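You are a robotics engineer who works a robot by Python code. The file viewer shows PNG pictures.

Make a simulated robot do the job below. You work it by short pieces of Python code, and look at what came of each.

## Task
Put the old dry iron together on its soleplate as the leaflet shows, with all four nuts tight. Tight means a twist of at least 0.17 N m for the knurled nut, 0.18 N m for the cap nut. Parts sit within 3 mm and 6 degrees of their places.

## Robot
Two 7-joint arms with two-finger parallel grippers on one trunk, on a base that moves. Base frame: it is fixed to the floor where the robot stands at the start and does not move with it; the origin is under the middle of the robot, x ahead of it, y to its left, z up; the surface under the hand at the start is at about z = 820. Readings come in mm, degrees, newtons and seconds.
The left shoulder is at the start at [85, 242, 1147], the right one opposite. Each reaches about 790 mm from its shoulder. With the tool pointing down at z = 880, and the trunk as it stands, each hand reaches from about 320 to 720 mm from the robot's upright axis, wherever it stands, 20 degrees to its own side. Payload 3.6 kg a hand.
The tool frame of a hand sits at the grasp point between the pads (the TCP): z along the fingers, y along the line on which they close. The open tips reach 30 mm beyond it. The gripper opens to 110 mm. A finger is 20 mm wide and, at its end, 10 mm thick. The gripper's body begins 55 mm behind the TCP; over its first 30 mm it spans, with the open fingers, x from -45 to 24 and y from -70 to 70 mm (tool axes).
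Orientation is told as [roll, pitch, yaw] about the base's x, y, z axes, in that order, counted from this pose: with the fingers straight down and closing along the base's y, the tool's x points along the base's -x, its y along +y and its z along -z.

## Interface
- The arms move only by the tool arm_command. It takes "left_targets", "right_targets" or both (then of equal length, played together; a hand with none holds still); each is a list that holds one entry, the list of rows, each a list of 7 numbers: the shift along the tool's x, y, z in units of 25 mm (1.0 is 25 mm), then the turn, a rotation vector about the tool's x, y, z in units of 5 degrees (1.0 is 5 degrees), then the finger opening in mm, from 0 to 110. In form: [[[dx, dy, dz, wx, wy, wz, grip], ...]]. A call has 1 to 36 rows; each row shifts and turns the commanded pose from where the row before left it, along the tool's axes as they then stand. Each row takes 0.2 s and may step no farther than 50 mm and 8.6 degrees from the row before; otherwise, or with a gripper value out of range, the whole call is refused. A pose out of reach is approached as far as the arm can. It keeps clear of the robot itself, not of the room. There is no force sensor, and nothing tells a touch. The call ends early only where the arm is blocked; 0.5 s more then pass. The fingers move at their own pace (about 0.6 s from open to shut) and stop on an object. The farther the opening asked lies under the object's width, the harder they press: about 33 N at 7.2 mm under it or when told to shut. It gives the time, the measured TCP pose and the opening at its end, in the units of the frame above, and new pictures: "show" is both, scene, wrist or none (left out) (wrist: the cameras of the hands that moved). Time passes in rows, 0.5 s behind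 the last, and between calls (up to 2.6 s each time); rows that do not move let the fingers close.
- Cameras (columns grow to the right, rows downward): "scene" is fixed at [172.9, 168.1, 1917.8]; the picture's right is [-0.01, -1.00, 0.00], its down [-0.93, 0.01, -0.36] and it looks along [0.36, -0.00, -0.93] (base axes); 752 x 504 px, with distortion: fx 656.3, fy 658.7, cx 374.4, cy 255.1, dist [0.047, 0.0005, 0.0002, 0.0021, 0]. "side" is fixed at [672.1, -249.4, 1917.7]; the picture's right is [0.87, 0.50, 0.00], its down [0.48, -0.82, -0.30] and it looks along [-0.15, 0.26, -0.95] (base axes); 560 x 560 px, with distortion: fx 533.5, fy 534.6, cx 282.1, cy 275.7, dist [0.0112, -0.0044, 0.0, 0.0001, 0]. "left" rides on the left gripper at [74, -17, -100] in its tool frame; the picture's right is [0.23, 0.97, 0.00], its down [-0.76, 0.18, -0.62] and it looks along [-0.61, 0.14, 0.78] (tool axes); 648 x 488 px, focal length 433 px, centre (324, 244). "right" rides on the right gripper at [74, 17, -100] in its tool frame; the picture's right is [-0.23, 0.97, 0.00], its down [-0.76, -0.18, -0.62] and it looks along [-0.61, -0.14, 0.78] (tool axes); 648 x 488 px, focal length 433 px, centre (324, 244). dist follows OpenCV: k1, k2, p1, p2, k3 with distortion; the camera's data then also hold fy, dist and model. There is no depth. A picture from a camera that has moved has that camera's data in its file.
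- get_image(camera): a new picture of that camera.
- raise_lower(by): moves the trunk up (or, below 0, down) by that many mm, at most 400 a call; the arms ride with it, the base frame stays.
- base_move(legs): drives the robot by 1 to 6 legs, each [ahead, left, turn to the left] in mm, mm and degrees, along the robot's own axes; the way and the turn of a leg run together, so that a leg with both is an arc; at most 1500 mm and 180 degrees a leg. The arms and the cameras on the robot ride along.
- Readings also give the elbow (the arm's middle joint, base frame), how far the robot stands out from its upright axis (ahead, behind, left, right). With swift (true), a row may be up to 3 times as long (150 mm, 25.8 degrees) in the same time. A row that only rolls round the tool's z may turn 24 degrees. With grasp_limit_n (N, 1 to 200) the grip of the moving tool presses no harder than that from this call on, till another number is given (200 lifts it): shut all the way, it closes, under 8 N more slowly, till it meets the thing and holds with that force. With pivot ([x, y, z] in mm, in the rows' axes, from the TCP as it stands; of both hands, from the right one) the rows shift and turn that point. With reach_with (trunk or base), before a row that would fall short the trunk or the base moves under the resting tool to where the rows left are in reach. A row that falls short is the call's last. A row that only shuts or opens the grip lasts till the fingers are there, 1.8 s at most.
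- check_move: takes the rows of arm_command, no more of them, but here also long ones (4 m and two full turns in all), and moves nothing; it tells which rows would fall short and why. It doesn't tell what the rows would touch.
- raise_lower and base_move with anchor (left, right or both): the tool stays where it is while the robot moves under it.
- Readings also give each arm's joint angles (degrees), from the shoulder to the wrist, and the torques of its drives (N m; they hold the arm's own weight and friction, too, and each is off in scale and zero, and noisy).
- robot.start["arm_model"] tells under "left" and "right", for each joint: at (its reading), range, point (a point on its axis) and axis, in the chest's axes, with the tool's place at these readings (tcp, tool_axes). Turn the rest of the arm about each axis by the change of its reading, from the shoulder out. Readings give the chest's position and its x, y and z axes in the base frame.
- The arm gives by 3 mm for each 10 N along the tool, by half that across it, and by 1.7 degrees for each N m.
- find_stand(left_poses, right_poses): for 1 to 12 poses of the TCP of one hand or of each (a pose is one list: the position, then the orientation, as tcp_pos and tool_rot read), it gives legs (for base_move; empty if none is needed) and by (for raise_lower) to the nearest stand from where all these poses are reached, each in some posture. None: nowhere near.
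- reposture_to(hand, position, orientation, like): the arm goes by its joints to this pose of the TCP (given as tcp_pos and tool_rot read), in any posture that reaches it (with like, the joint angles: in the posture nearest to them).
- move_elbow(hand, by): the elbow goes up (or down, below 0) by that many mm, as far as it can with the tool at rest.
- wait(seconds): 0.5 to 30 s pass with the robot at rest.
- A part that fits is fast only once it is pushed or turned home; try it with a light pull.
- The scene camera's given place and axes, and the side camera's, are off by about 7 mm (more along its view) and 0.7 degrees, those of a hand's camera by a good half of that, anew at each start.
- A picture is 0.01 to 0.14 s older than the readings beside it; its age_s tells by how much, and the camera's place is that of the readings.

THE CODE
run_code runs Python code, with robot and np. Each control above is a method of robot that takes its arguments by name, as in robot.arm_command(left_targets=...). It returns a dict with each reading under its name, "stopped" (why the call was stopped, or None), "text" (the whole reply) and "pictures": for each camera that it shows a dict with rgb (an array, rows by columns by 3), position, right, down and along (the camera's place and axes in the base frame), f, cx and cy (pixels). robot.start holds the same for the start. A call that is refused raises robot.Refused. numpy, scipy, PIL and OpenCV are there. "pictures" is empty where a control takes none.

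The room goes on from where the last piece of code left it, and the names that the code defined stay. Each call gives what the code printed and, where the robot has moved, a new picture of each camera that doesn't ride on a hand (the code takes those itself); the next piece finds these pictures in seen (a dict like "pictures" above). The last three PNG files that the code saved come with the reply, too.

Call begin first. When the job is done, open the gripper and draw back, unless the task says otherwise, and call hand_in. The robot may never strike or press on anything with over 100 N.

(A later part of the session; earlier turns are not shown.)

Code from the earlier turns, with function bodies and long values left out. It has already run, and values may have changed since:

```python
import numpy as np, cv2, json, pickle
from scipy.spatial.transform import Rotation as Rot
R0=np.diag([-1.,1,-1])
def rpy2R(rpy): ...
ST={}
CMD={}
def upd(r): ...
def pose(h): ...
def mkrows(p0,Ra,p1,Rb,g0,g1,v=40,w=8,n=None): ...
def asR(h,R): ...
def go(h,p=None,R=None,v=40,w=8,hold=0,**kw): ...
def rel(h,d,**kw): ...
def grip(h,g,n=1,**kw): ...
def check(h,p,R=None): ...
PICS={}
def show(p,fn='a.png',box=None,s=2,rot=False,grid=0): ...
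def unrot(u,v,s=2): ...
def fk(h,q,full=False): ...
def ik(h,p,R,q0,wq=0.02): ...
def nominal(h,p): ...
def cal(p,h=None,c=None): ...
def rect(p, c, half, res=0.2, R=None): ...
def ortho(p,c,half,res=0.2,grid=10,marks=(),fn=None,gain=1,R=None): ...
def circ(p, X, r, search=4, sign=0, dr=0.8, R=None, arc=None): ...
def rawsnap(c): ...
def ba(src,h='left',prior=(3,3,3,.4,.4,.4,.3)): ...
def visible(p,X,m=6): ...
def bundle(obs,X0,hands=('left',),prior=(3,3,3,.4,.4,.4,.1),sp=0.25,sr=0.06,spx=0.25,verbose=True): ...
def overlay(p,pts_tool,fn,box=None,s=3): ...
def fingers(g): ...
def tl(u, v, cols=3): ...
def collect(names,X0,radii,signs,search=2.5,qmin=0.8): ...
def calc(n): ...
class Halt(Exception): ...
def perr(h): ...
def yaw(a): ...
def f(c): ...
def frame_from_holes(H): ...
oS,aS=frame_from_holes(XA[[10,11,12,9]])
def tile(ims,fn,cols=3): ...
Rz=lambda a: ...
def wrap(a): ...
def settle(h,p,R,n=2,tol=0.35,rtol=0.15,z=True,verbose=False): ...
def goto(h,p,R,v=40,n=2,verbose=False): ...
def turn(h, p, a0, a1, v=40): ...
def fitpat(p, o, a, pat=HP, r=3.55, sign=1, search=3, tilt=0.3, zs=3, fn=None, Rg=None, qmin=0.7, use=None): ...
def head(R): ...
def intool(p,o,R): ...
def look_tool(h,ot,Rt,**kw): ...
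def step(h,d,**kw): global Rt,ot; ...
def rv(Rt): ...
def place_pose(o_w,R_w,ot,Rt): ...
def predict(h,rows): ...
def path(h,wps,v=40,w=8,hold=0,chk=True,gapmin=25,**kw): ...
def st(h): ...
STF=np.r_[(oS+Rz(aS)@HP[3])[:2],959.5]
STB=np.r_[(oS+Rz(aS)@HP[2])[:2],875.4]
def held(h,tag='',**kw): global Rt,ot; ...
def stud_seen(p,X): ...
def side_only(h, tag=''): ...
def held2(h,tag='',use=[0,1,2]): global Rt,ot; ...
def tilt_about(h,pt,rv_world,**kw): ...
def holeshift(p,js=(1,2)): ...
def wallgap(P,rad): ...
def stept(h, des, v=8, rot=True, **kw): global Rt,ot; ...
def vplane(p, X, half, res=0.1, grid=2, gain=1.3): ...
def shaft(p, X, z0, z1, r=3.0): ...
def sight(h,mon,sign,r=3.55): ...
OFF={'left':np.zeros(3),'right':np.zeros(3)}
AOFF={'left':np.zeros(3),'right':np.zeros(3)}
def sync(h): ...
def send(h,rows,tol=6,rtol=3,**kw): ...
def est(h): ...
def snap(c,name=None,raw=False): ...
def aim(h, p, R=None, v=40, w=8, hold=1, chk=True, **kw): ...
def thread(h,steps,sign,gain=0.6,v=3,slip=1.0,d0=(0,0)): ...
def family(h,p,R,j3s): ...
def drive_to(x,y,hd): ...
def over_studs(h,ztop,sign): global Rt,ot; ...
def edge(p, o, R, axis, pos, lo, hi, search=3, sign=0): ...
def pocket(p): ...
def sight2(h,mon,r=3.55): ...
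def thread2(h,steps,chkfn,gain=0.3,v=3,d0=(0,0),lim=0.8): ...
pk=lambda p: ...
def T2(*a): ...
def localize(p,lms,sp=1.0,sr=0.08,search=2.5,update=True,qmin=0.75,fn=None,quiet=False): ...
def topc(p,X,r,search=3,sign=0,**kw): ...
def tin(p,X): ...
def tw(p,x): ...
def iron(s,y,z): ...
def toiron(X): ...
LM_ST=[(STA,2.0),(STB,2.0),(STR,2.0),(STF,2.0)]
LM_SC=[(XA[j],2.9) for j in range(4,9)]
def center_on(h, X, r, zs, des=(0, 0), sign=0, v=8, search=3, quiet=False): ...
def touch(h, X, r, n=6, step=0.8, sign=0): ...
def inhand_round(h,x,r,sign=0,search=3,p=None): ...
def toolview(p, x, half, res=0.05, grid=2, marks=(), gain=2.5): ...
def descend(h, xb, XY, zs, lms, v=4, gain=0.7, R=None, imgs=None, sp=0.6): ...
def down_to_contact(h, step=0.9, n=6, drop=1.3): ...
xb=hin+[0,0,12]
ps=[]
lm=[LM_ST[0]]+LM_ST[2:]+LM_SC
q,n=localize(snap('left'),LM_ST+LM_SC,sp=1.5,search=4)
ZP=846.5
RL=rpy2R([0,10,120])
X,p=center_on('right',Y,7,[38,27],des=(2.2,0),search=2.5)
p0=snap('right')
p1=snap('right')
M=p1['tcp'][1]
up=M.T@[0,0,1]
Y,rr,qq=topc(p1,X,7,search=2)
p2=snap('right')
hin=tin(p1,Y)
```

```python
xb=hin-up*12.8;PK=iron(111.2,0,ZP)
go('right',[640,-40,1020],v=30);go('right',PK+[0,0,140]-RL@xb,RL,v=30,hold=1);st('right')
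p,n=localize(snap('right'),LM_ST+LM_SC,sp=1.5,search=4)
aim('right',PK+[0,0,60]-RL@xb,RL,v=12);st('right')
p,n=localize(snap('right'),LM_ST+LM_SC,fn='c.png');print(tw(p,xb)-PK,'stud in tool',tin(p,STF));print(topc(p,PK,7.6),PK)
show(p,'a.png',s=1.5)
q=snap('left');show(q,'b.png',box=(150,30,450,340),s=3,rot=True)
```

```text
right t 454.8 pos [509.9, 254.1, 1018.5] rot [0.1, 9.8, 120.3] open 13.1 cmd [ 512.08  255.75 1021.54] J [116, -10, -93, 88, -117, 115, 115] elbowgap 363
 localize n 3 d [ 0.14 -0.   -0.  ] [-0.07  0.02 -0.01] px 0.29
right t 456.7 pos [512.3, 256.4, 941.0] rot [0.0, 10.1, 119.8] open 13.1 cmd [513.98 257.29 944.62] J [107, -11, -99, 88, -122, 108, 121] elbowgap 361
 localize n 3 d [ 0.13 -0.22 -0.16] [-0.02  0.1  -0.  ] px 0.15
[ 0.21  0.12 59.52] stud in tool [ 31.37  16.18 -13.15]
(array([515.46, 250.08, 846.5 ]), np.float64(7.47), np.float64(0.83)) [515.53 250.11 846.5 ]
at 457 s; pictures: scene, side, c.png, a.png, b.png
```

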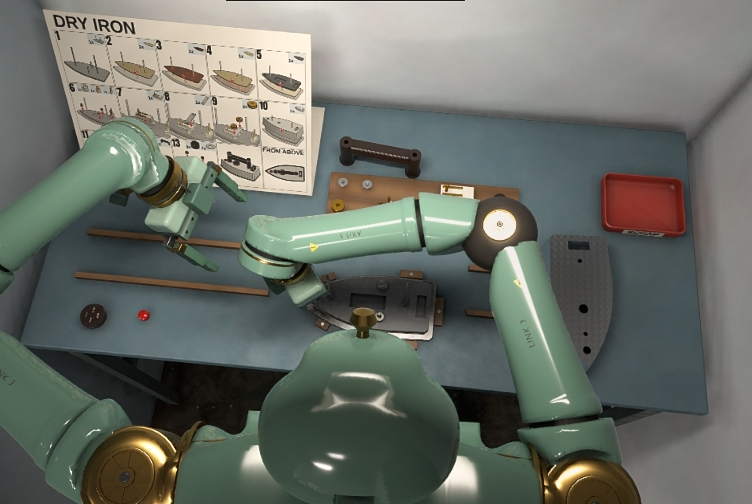

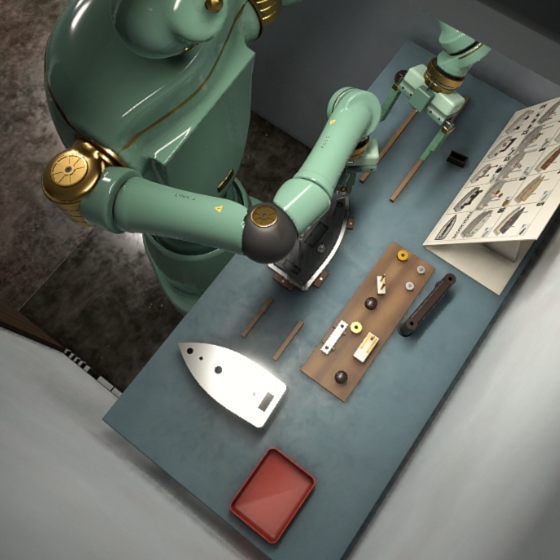

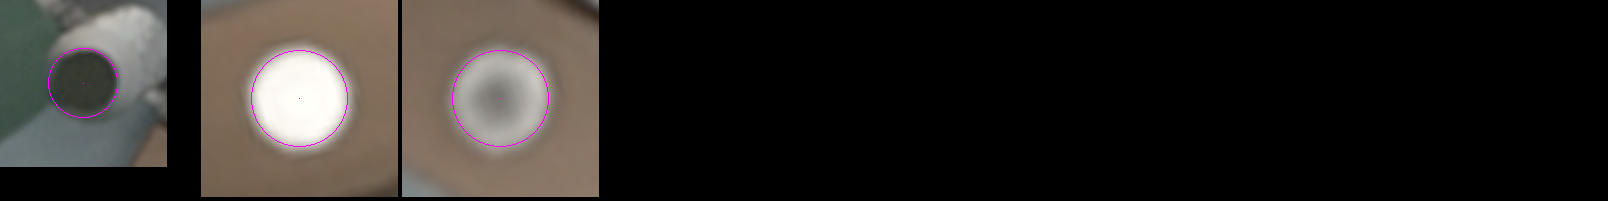

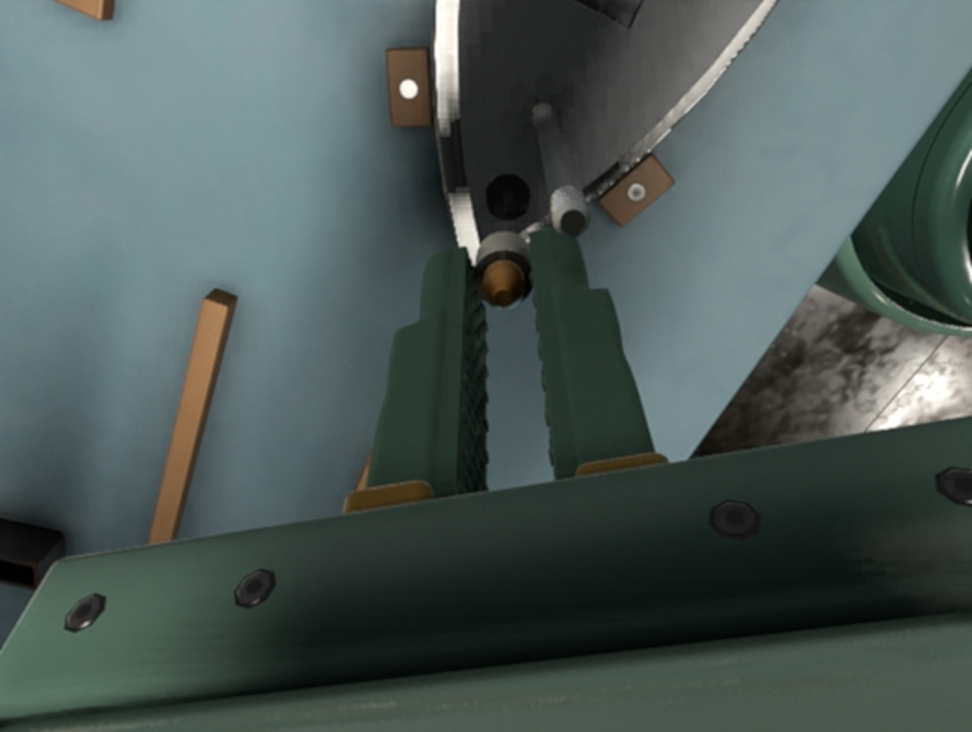

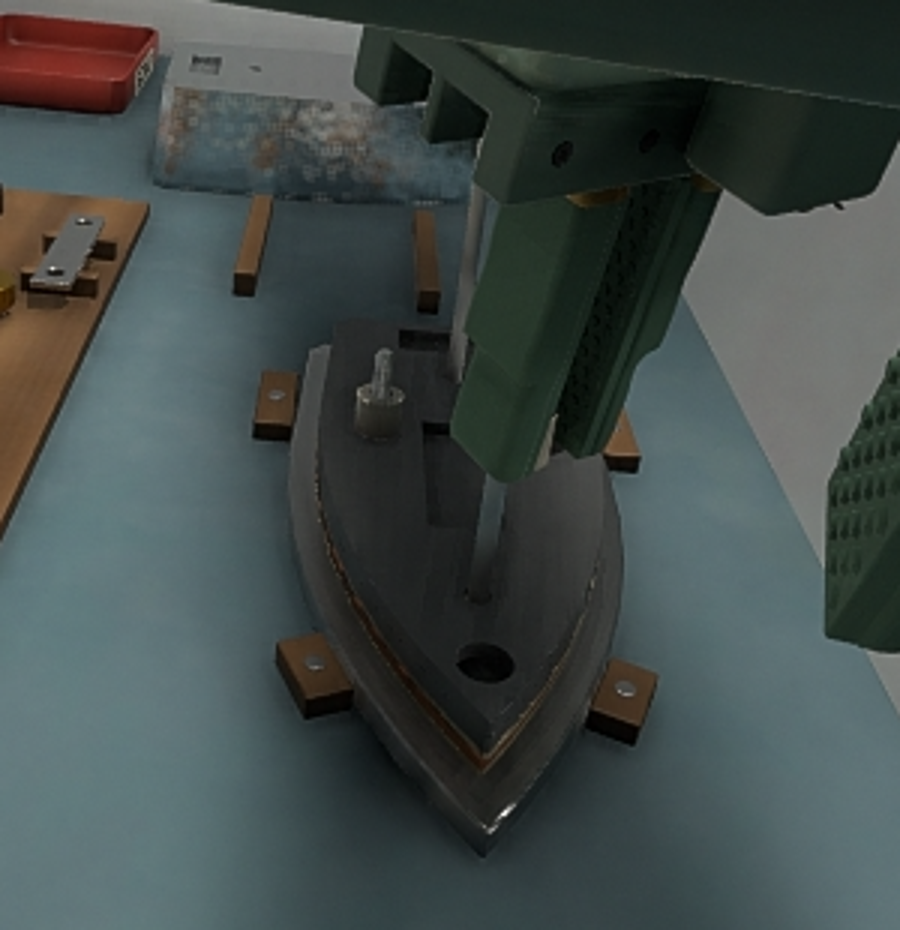

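```python
ps=[];lm=[LM_ST[3]]+LM_SC[:2]
p=descend('right',xb,PK,[875,860,852,849,847.8],lm,imgs=ps,gain=0.6,v=5)
p=descend('right',xb,PK,[846,844.5,843],lm,imgs=ps,gain=0.4,v=2)
tile([ortho(pp,np.r_[PK[:2],ZP],14,0.06,2,[(0,0,7.6)],gain=2.5,R=Rz(120)) for pp in ps[2:]]+[ortho(pp,tw(pp,hin),14,0.06,2,[(0,0,7)],gain=2.5,R=Rz(120)) for pp in (ps[0],ps[-1])],'a.png',4)
q=snap('left');show(q,'b.png',box=(240,70,340,170),s=8,rot=True)
```

```text
z 874.9 (asked 875.0) n3 xy off [-0.28  0.44] tq [12.09, 0.26, 5.75, 0.02]
 z 859.9 (asked 860.0) n2 xy off [-0.03  0.14] tq [12.01, 0.52, 5.59, 0.44]
 z 852.3 (asked 852.0) n2 xy off [-0.03  0.3 ] tq [11.99, 0.88, 6.34, -0.02]
 z 848.8 (asked 849.0) n2 xy off [ 0.47 -0.57] tq [12.29, 0.35, 6.15, 0.41]
 z 848.2 (asked 847.8) n3 xy off [ 0.   -0.18] tq [11.93, 0.21, 5.88, 0.4]
 z 845.7 (asked 846.0) n2 xy off [-0.2   0.14] tq [12.83, 0.16, 5.68, -0.3]
 z 844.5 (asked 844.5) n2 xy off [-0.1   0.58] tq [11.91, -0.05, 5.72, 0.23]
 z 843.8 (asked 843.0) n2 xy off [ 0.14 -0.01] tq [12.03, 0.88, 5.49, -0.25]
at 463 s; pictures: scene, side, a.png, b.png
```

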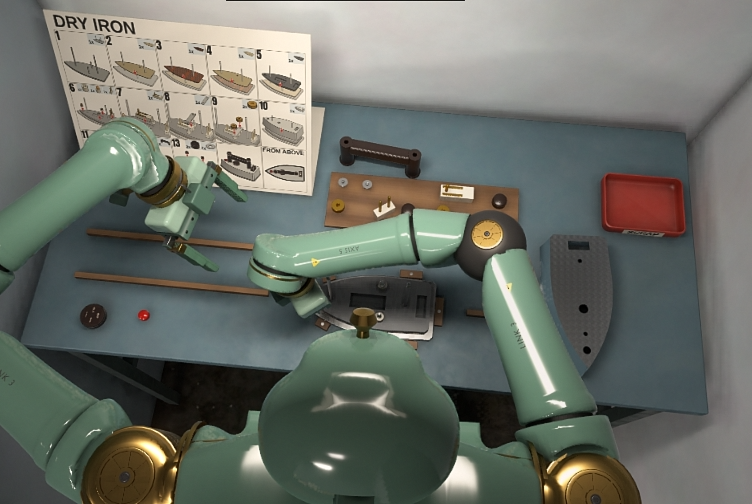

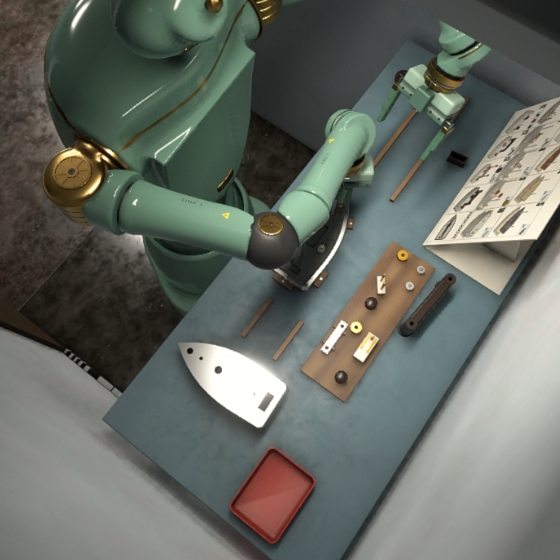

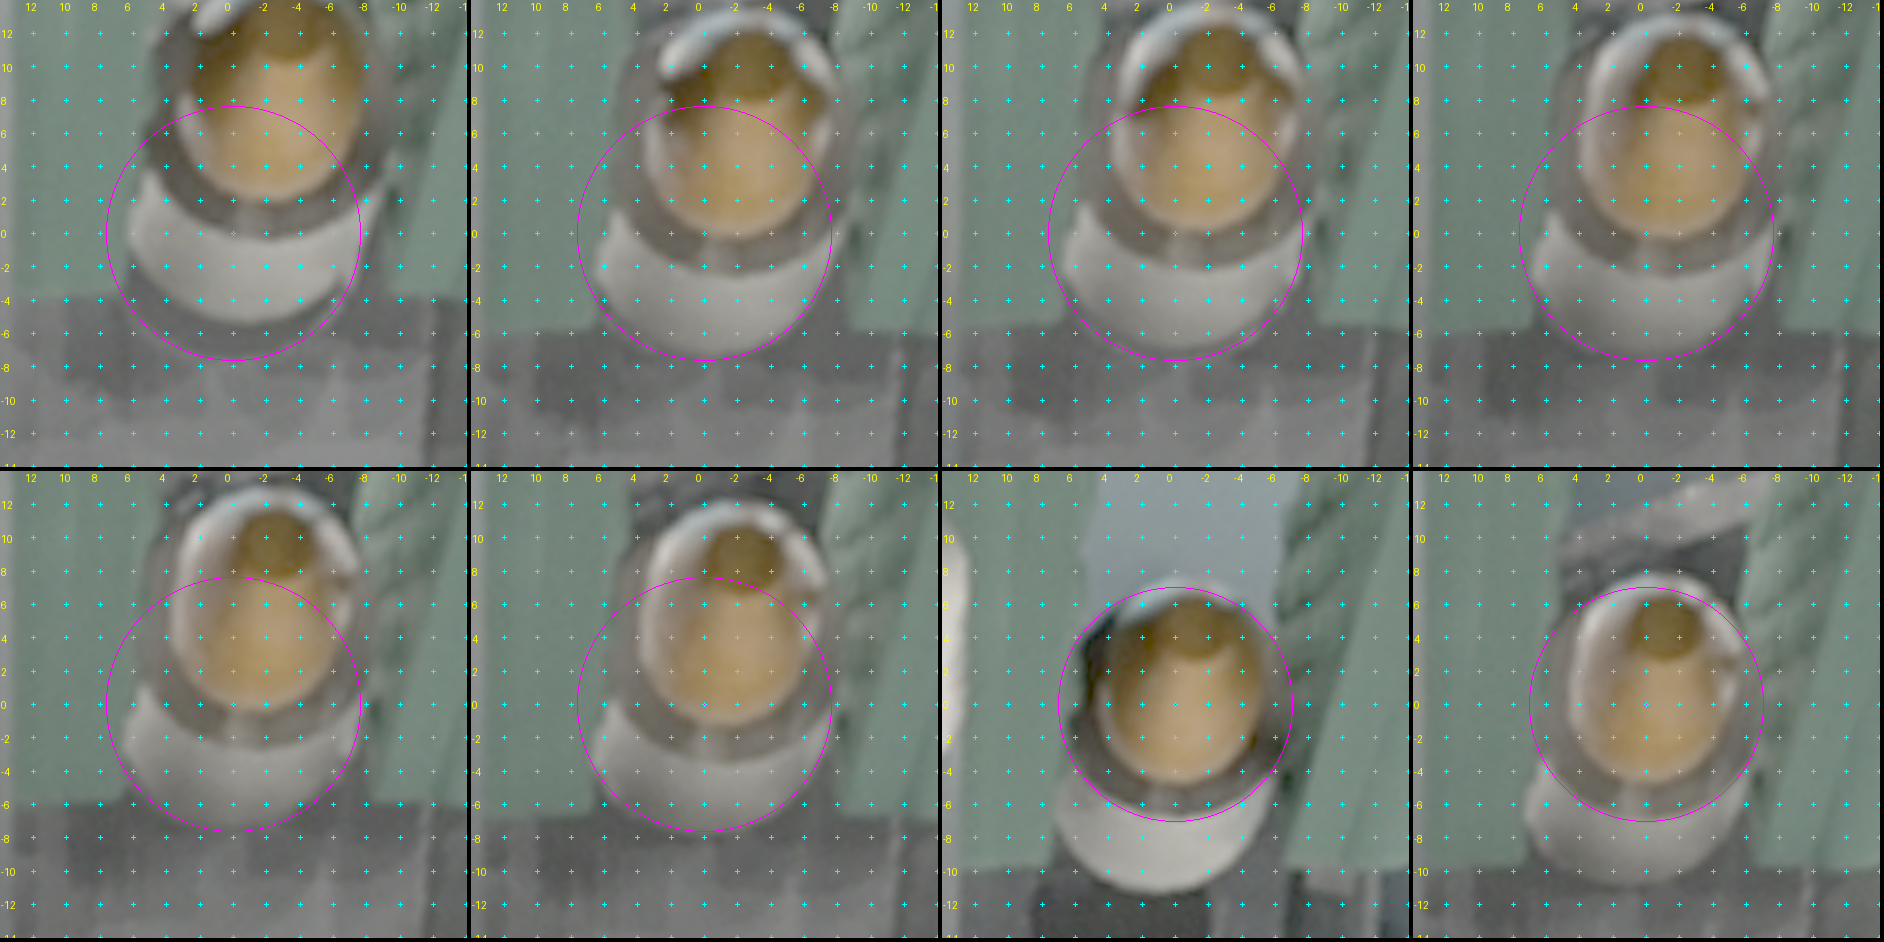

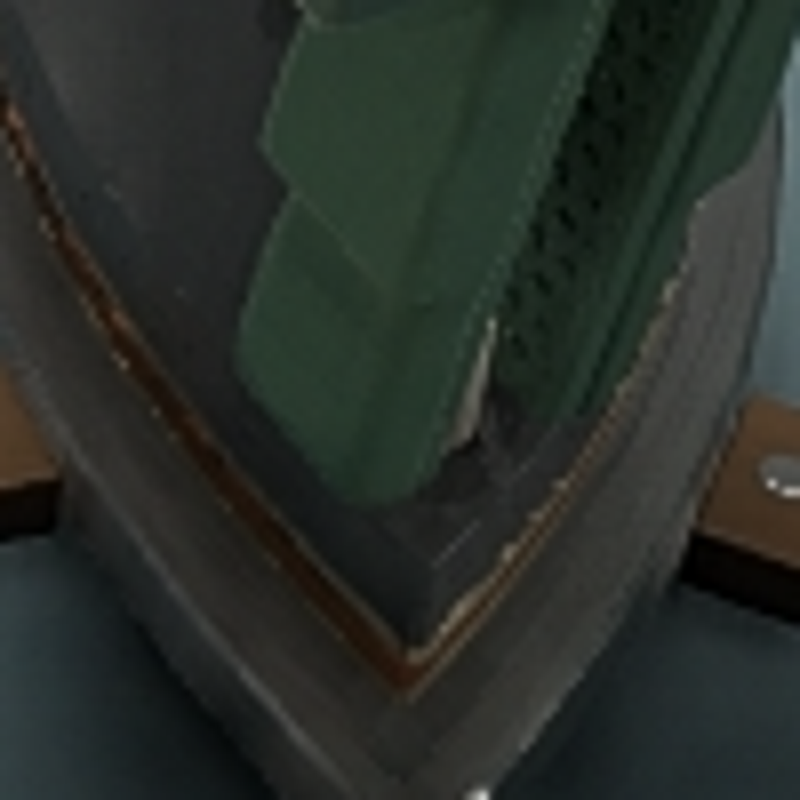

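```python
down_to_contact('right',step=0.8,n=3)
grip('right',24,2);rel('right',[0,0,145],v=15,hold=1)
go('right',[580,60,1020],[0,0,120],v=30);st('right')
q,n=localize(snap('left'),LM_ST+LM_SC,sp=1.5,search=4);show(q,'b.png',box=(180,40,400,340),s=3,rot=True)
vplane(q,PK+[0,0,8],(22,15),0.06,2)[0].save('a.png')
```

```text
cmd 880.9 read 877.2 [12.56, 0.15, 5.86, -0.1]
  cmd 880.1 read 876.7 [11.57, 0.77, 5.06, 0.1]
  cmd 879.3 read 876.7 [11.04, -0.08, 4.68, -0.46]
right t 470.1 pos [580.2, 58.2, 1018.2] rot [0.0, -0.1, 120.2] open 23.8 cmd [ 580.   60. 1020.] J [113, 28, -95, 103, -113, 107, 97] elbowgap 173
 localize: nothing seen
at 470 s; pictures: scene, side, b.png, a.png
```

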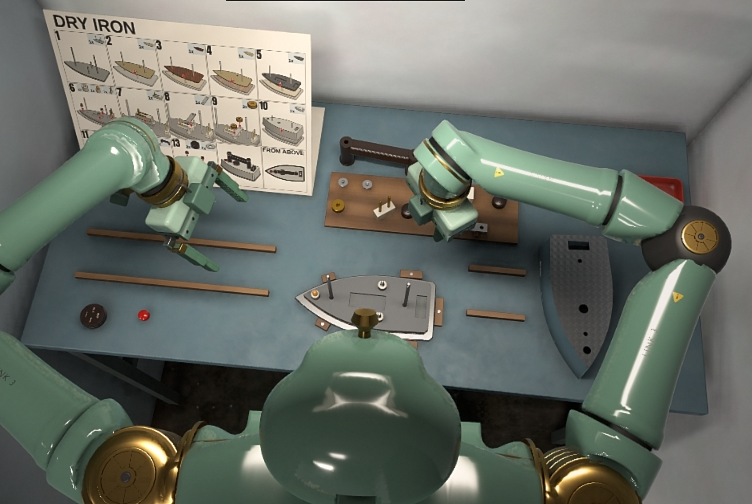

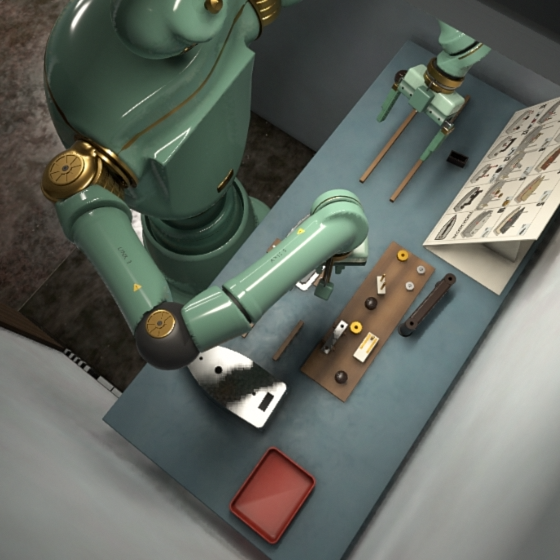

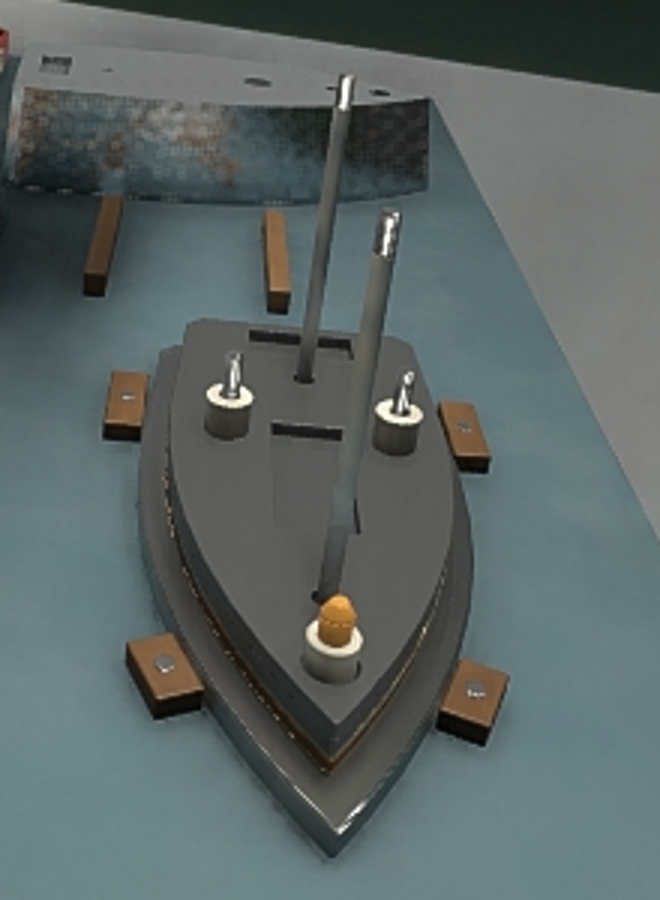

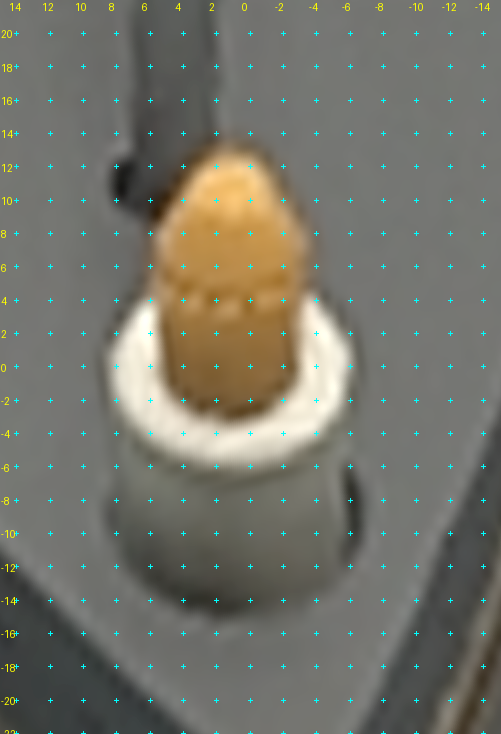

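```python
grip('right',45)
go('right',[678,132,1000],[0,0,-150],v=30);aim('right',[678,132,935],[0,0,-150],v=15);st('right')
p=snap('right','tb1');show(p,'a.png',s=1.5)
tile([ortho(p,[678,132,845],30,0.1,5,R=Rz(-150)),ortho(p,[678,132,888],18,0.06,2,R=Rz(-150))],'b.png',2)
```

```text
right t 475.0 pos [678.5, 131.9, 934.9] rot [-0.3, 0.3, -149.8] open 44.5 cmd [678.72 133.26 938.7 ] J [107, 5, -106, 68, -106, 94, -2] elbowgap 293
at 475 s; pictures: scene, side, a.png, b.png
```

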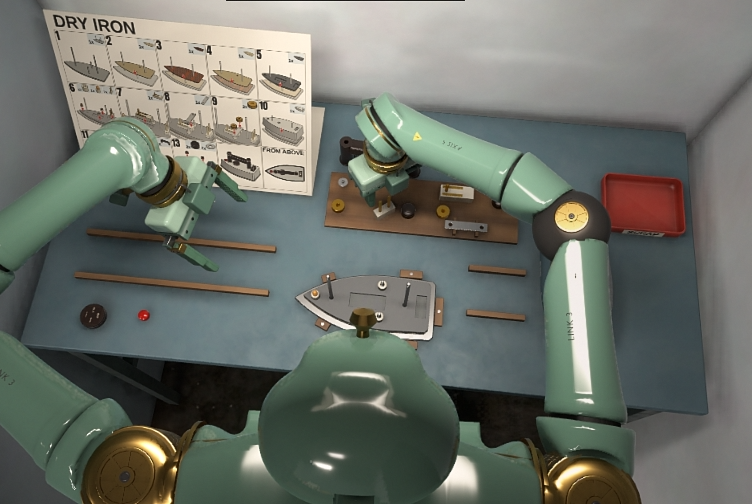

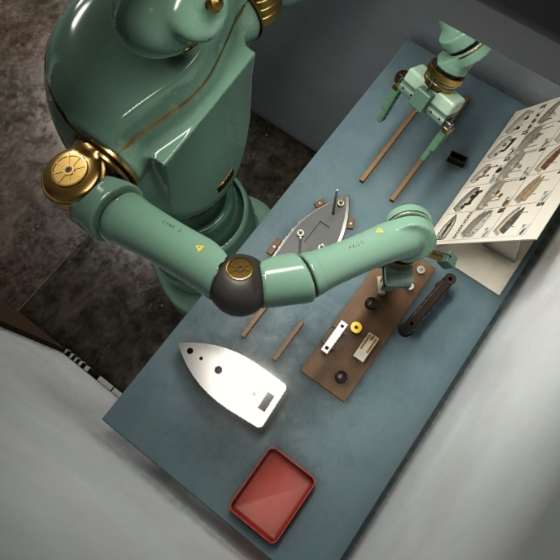

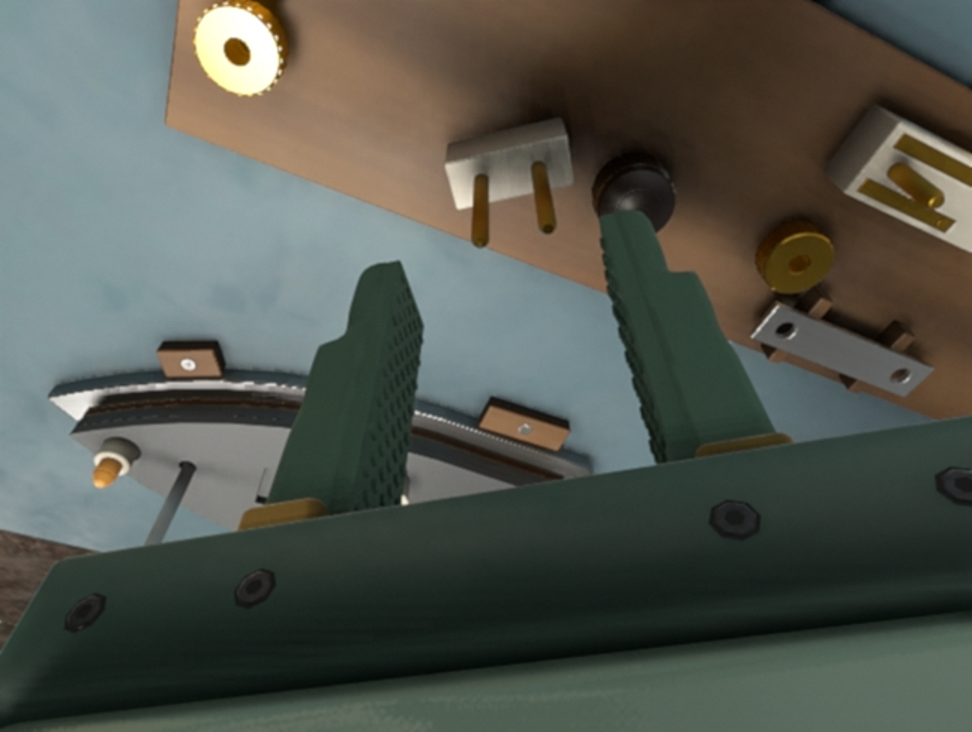

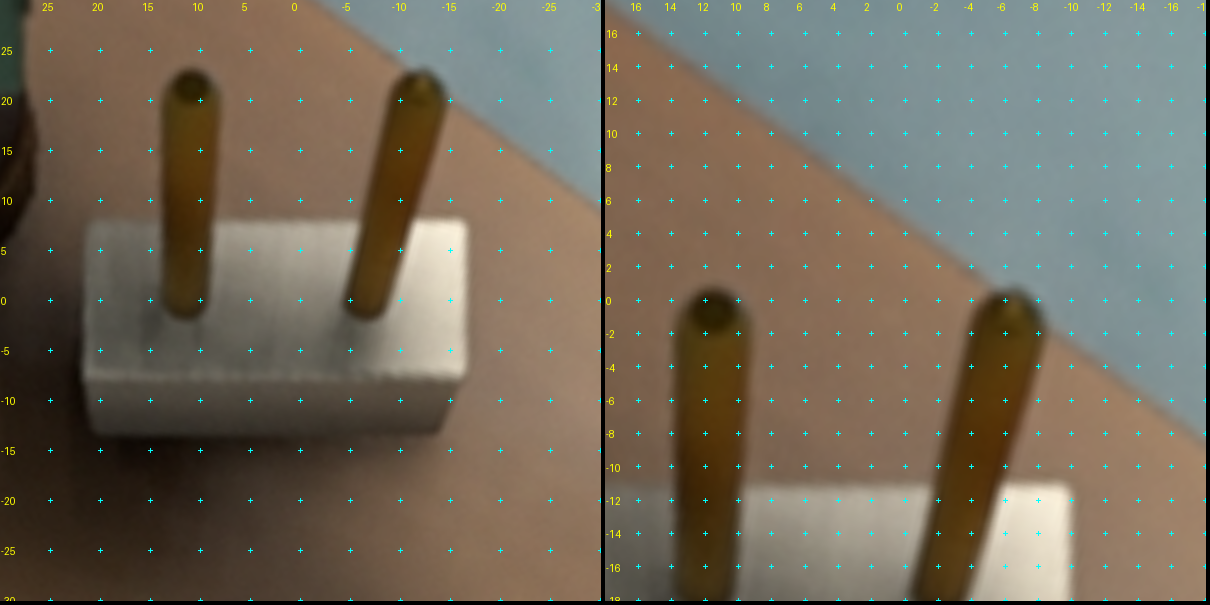

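```python
def fitrect(p,o,R,hx,hy,segs,search=2.5,it=2,quiet=False):
    # segs: list of (axis, side, lo, hi); top face rectangle with half sizes hx,hy
    o=np.array(o,float)
    for k in range(it):
        A=[];b=[]
        for ax,sd,lo,hi in segs:
            pos=sd*(hx if ax==0 else hy);e=edge(p,o,R,ax,pos,lo,hi,search if k==0 else 1.0)-pos;m=(lo+hi)/2
            A.append([1,0,-m,pos] if ax==0 else [0,1,m,pos]);b.append(e)
        A=np.array(A,float);b=np.array(b);x=np.linalg.lstsq(np.r_[A,[[0,0,0,8.]]],np.r_[b,0],rcond=None)[0]
        o=o+R@[x[0],x[1],0];R=R@Rz(np.degrees(x[2]))
    if not quiet: print(' rect',o,'head %.2f'%head(R),'scale %.4f'%(1+x[3]),'res',np.round(b-A@x,2))
    return o,R
SEG_TB=[(0,1,13,18),(0,1,-18,-13),(0,1,-5,4),(0,-1,10,18),(0,-1,-18,-10),(1,1,-6,6),(1,-1,-6,6)]
oT,RT=fitrect(p,np.array([678,132,845.])+Rz(-150)@[0.2,2.4,0],Rz(-150),8,19,SEG_TB)
grip('right',36)
aim('right',np.r_[oT[:2],905],RT@R0,v=8);p=snap('right');oT,RT=fitrect(p,oT,RT,8,19,SEG_TB)
aim('right',np.r_[oT[:2],895],RT@R0,v=4,chk=False);p0=snap('right');oT,RT=fitrect(p0,oT,RT,8,19,SEG_TB);print(intool(p0,oT,RT)[0])
grip('right',0,1,grasp_limit_n=15);st('right')
p1=snap('right');oT,RT=fitrect(p1,oT,RT,8,19,SEG_TB);ot,Rt=intool(p1,oT,RT);print(ot,rv(Rt))
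rel('right',[0,0,30],v=8,hold=1,chk=False);p2=snap('right');o2,R2=fitrect(p2,tw(p2,ot),p2['tcp'][1]@Rt,8,19,SEG_TB);print(intool(p2,o2,R2)[0])
tile([ortho(pp,tw(pp,ot),26,0.08,4,gain=2,R=pp['tcp'][1]@Rt) for pp in(p0,p1,p2)],'a.png',3)
```

```text
rect [679.25 129.77 845.  ] head -149.66 scale 0.9982 res [ 0.05 -0.13 -0.19  0.03  0.24  0.11 -0.11]
 rect [679.06 129.93 845.  ] head -149.57 scale 1.0050 res [-0.02  0.08 -0.29  0.16  0.06  0.1  -0.1 ]
 rect [678.48 129.01 845.  ] head -149.69 scale 1.0103 res [-0.2  -0.08  0.06  0.17  0.04  0.1  -0.1 ]
[-0.78  0.35 49.74]
right t 479.2 pos [678.3, 130.1, 893.5] rot [0.1, 0.3, -149.8] open 21.9 cmd [679.82 131.68 898.31] J [102, 5, -107, 66, -108, 90, 0] elbowgap 295
 rect [678.25 129.1  845.  ] head -148.82 scale 1.0163 res [-0.06  0.86 -0.77  0.48 -0.51  0.01 -0.01]
[-0.93  0.16 49.74] [ 0.1   0.1  -0.87]
 rect [678.24 128.28 875.02] head -146.70 scale 0.9693 res [ 0.5   0.09 -0.56 -0.25  0.22 -0.07  0.07]
[-1.74  1.14 49.75]
at 480 s; pictures: scene, side, a.png
```

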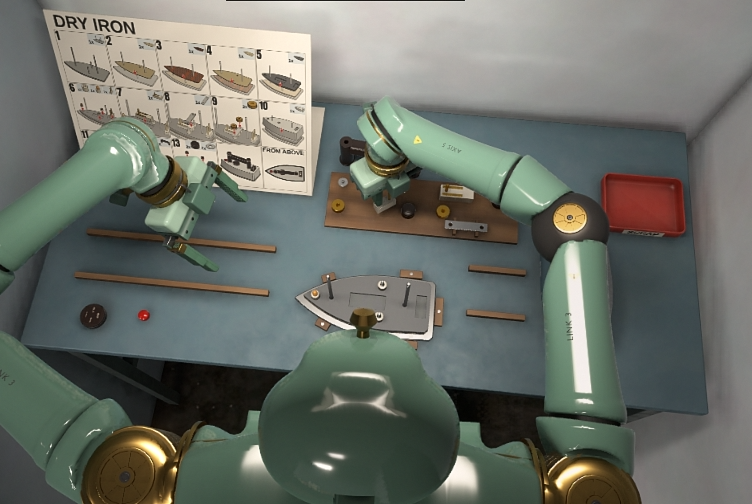

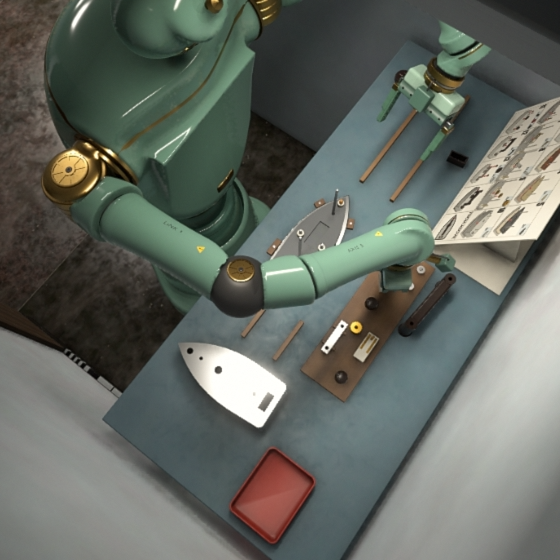

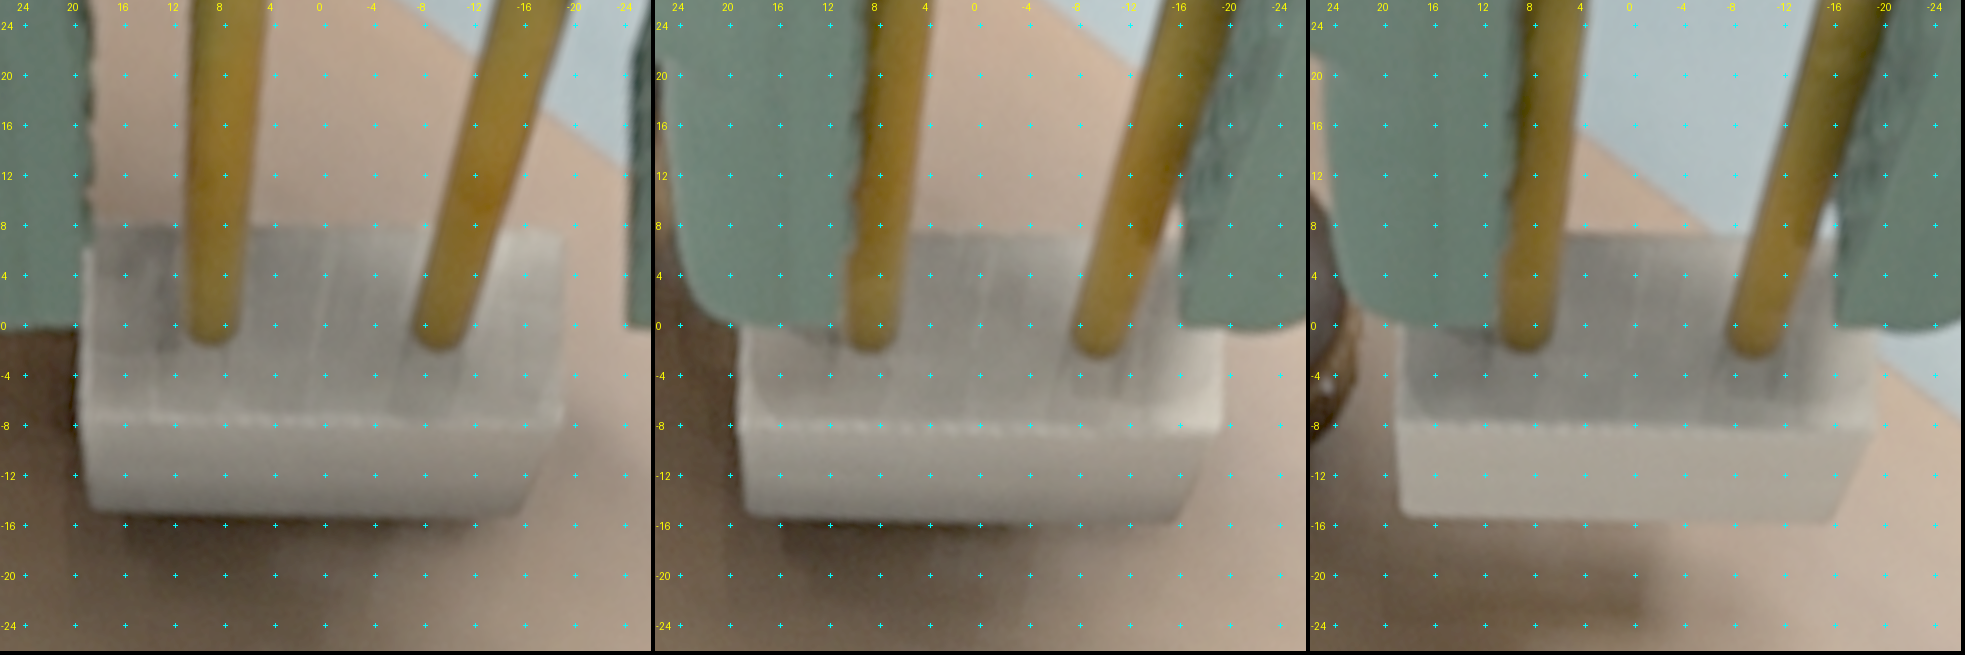

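```python
ot=np.array([-0.65,0,49.75]);Rt=R0.copy()
def tb_meas(p):
    M=p['tcp'][1];ob=tw(p,ot+[0,0,16.4]);R=M@Rt
    return np.array([edge(p,ob,R,0,-8,4,16,1.5),edge(p,ob,R,0,-8,-16,-4,1.5),edge(p,tw(p,ot),R,1,19,-7,-2,1.5),edge(p,tw(p,ot),R,1,-19,-7,-2,1.5)])
print(tb_meas(p1),tb_meas(p2))
TP=iron(-70,0,ZP);xb=ot+[0,0,16.4]
go('right',[670,120,1045],v=20)
turn('right',[TP[0]+30,TP[1]-20,1045],-150,aS-360,v=20);st('right')
aim('right',TP+[0,0,110]-yaw(aS)@xb,[0,0,aS],v=12);st('right')
p,n=localize(snap('right'),LM_ST+LM_SC,sp=1.5,search=4)
aim('right',TP+[0,0,45]-yaw(aS)@xb,[0,0,aS],v=10,chk=True);st('right')
p,n=localize(snap('right'),LM_ST+LM_SC,fn='c.png');print(tw(p,xb)-TP,tb_meas(p))
show(p,'a.png',s=1.5);ortho(p,TP,28,0.06,2,R=Rz(aS),gain=1.8,fn='b.png')
```

```text
[ -8.55  -8.35  19.4  -19.3 ] [ -8.5   -8.65  19.35 -19.15]
right t 485.6 pos [524.3, 47.9, 1040.1] rot [0.1, -0.1, 83.6] open 21.9 cmd [ 525.92   49.97 1045.  ] J [114, 33, -89, 116, -113, 113, 139] elbowgap 144
right t 487.1 pos [497.4, 69.4, 1023.6] rot [0.1, 0.1, 83.9] open 21.9 cmd [ 497.47   71.29 1027.43] J [111, 30, -88, 121, -114, 112, 148] elbowgap 159
 localize n 3 d [-0.21  0.44  0.23] [0.05 0.01 0.01] px 0.25
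right t 488.9 pos [495.6, 68.7, 957.4] rot [0.1, 0.1, 83.9] open 21.9 cmd [497.    70.83 961.79] J [104, 30, -93, 123, -122, 106, 152] elbowgap 160
 localize n 4 d [-0.35  0.31  0.33] [-0.01  0.01  0.  ] px 0.25
[-0.57 -0.09 45.2 ] [ -8.95  -8.95  19.   -18.9 ]
at 489 s; pictures: scene, side, c.png, a.png, b.png
```

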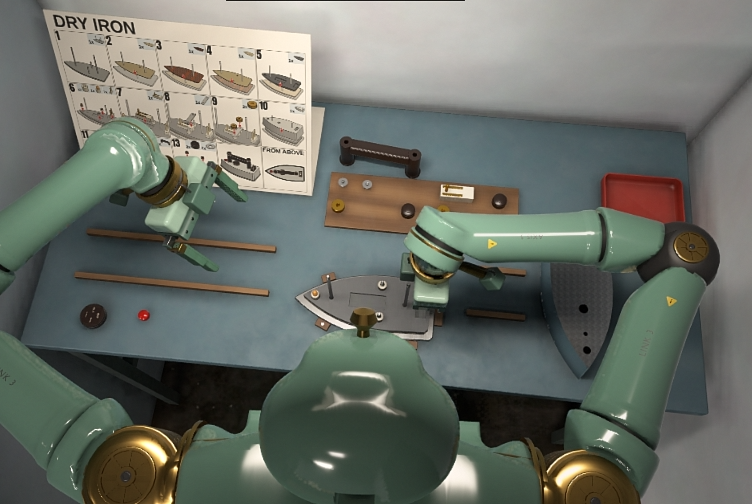

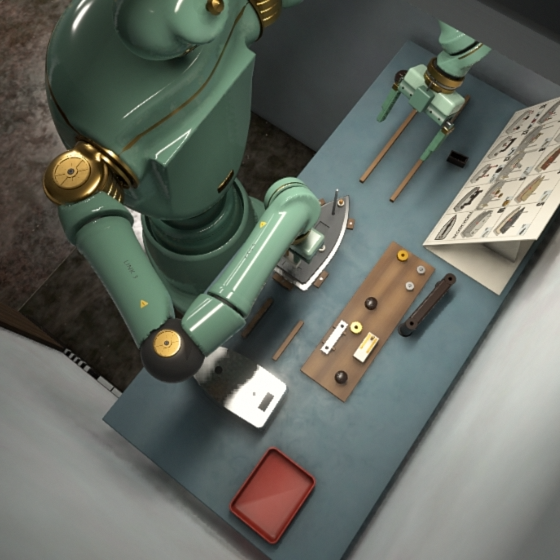

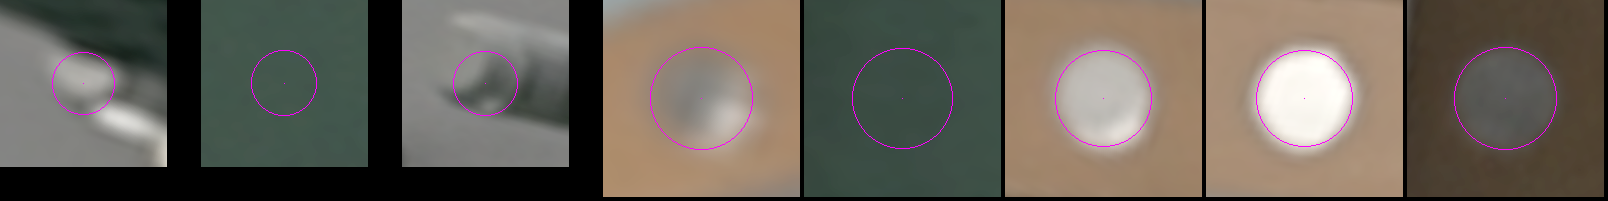

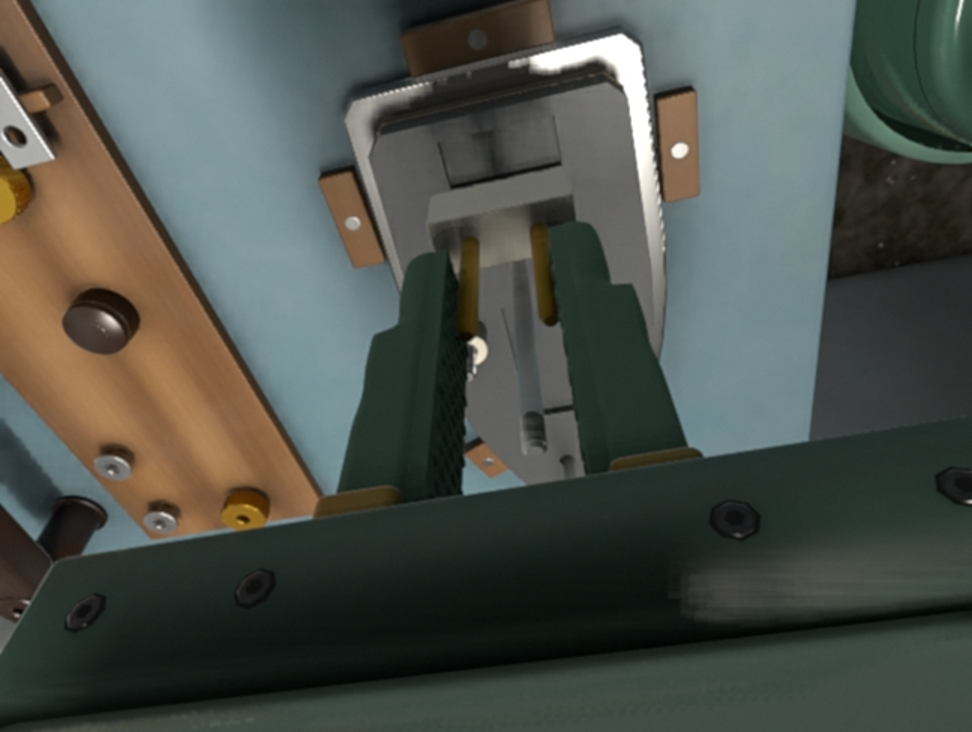

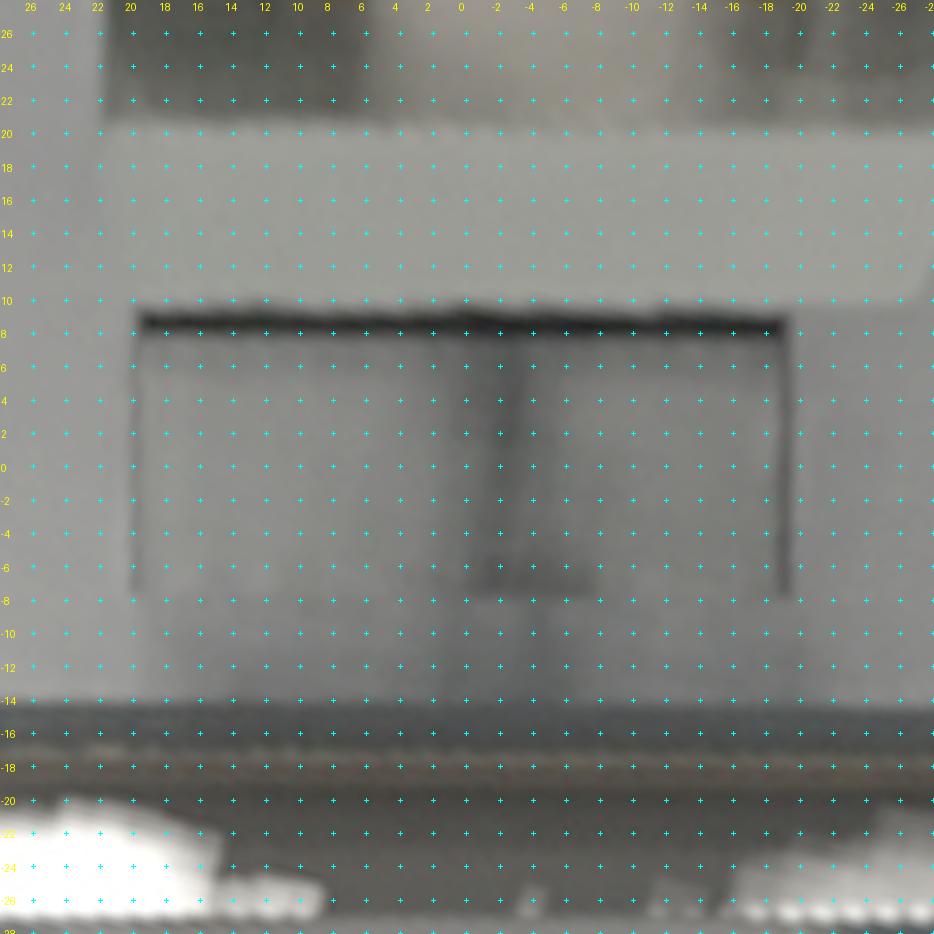

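```python
TP=iron(-69.25,0.3,ZP);xb=ot+[0.25,0,17.0];ps=[];lm=LM_SC[2:]
p=descend('right',xb,TP,[870,856,850,848.2],lm,imgs=ps,gain=0.6,v=5)
print(head(p['tcp'][1]@Rt)-aS,tb_meas(p))
p=descend('right',xb,TP,[846.3,844.8,843.5],lm,imgs=ps,gain=0.4,v=2)
print(tb_meas(p))
tile([ortho(pp,TP+Rz(aS)@[-4,0,0],(10,25),0.06,2,gain=1.8,R=Rz(aS)) for pp in ps[1:]],'a.png',2)
```

```text
z 870.0 (asked 870.0) n3 xy off [-0.08 -1.87] tq [11.71, 0.7, 5.28, -0.12]
 z 856.2 (asked 856.0) n3 xy off [-0.33  0.1 ] tq [11.66, 0.84, 5.97, 0.72]
 z 850.2 (asked 850.0) n3 xy off [ 0.15 -0.41] tq [12.68, -0.06, 5.72, 0.59]
 z 848.0 (asked 848.2) n3 xy off [-0.05 -0.28] tq [11.6, 0.51, 5.94, 1.07]
0.07863283424842393 [ -8.45  -8.65  19.05 -18.75]
 z 846.5 (asked 846.3) n3 xy off [-0.09 -0.08] tq [11.54, 0.1, 6.22, 1.33]
OFF by [-1.64 -3.17 -4.83] [-0.04  0.25 -0.  ]
right t 494.0 pos [495.8, 69.8, 910.4] rot [0.1, 0.1, 83.9] open 21.9 cmd [497.44  72.97 915.23] J [98, 30, -96, 122, -127, 102, 154] elbowgap 160
Traceback (most recent call last):
  File "code87", line 5, in <module>
    p=descend('right',xb,TP,[846.3,844.8,843.5],lm,imgs=ps,gain=0.4,v=2)
  File "code75", line 9, in descend
    go(h,CMD[h][0]+d,v=v,hold=1,chk=False)
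    ~~^^^^^^^^^^^^^^^^^^^^^^^^^^^^^^^^^^^^
Halt
at 494 s; pictures: scene, side
```

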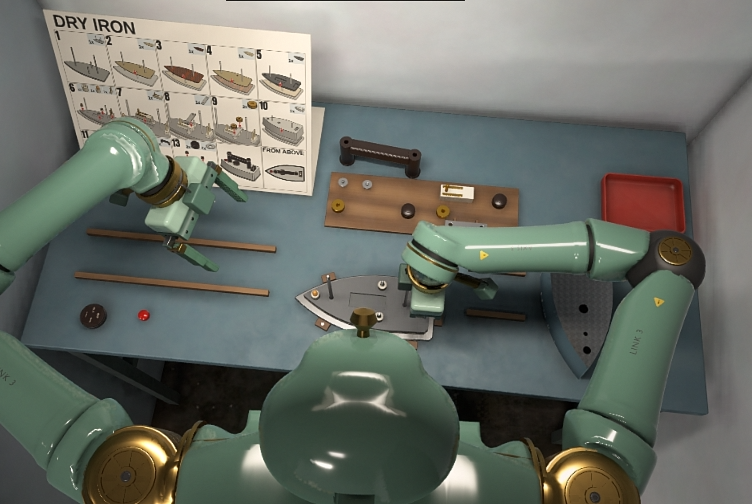

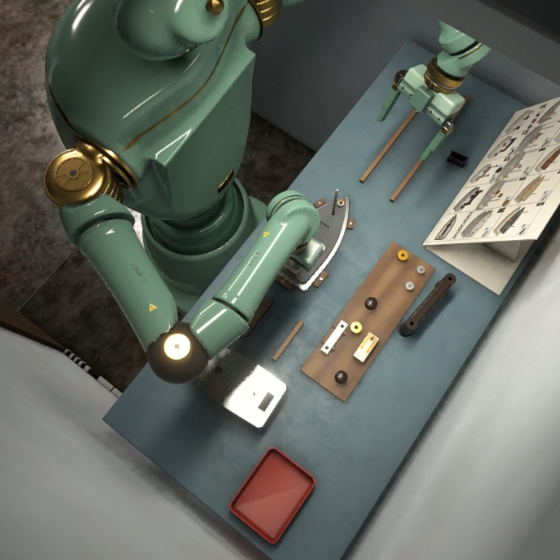

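```python
def rebase(h): CMD[h]=est(h);OFF[h]=np.zeros(3);AOFF[h]=np.zeros(3)
rebase('right');rebase('left')
_path=path
def path(h,wps,v=40,w=8,hold=0,chk=True,**kw):
    if chk and np.linalg.norm(OFF[h])>2:
        d=OFF[h].copy();CMD[h]=(CMD[h][0]+d,CMD[h][1]);OFF[h]=np.zeros(3)
        if kw.pop('shift',False): wps=[(None if wp[0] is None else np.array(wp[0])+d,)+tuple(wp[1:]) for wp in wps]
    kw.pop('shift',None)
    return _path(h,wps,v,w,hold,chk,**kw)
def rel(h,d,**kw): return go(h,CMD[h][0]+np.array(d,float),shift=True,**kw)
def aim(h,p,R=None,v=40,w=8,hold=1,chk=True,**kw):
    R=est(h)[1] if R is None else asR(h,R)
    return go(h,np.array(p,float)-OFF[h],Rot.from_rotvec(-AOFF[h],degrees=True).as_matrix()@R,v=v,w=w,hold=hold,chk=chk,shift=True,**kw)
p,n=localize(snap('right'),lm);ps.append(p);print(tw(p,xb)-TP,tb_meas(p),ST['right_joint torques'])
tile([ortho(pp,TP+Rz(aS)@[-4,0,0],(10,25),0.06,2,gain=1.8,R=Rz(aS)) for pp in ps[2:]],'a.png',2)
```

```text
localize n 3 d [0.37 0.15 0.19] [ 0.01 -0.01 -0.03] px 0.46
[ 0.33 -0.07 -1.84] [ -8.45  -8.6   19.55 -18.75] [11.34, 0.52, 5.96, 0.59, 0.04, -0.2, -0.14]
at 494 s; pictures: a.png
```

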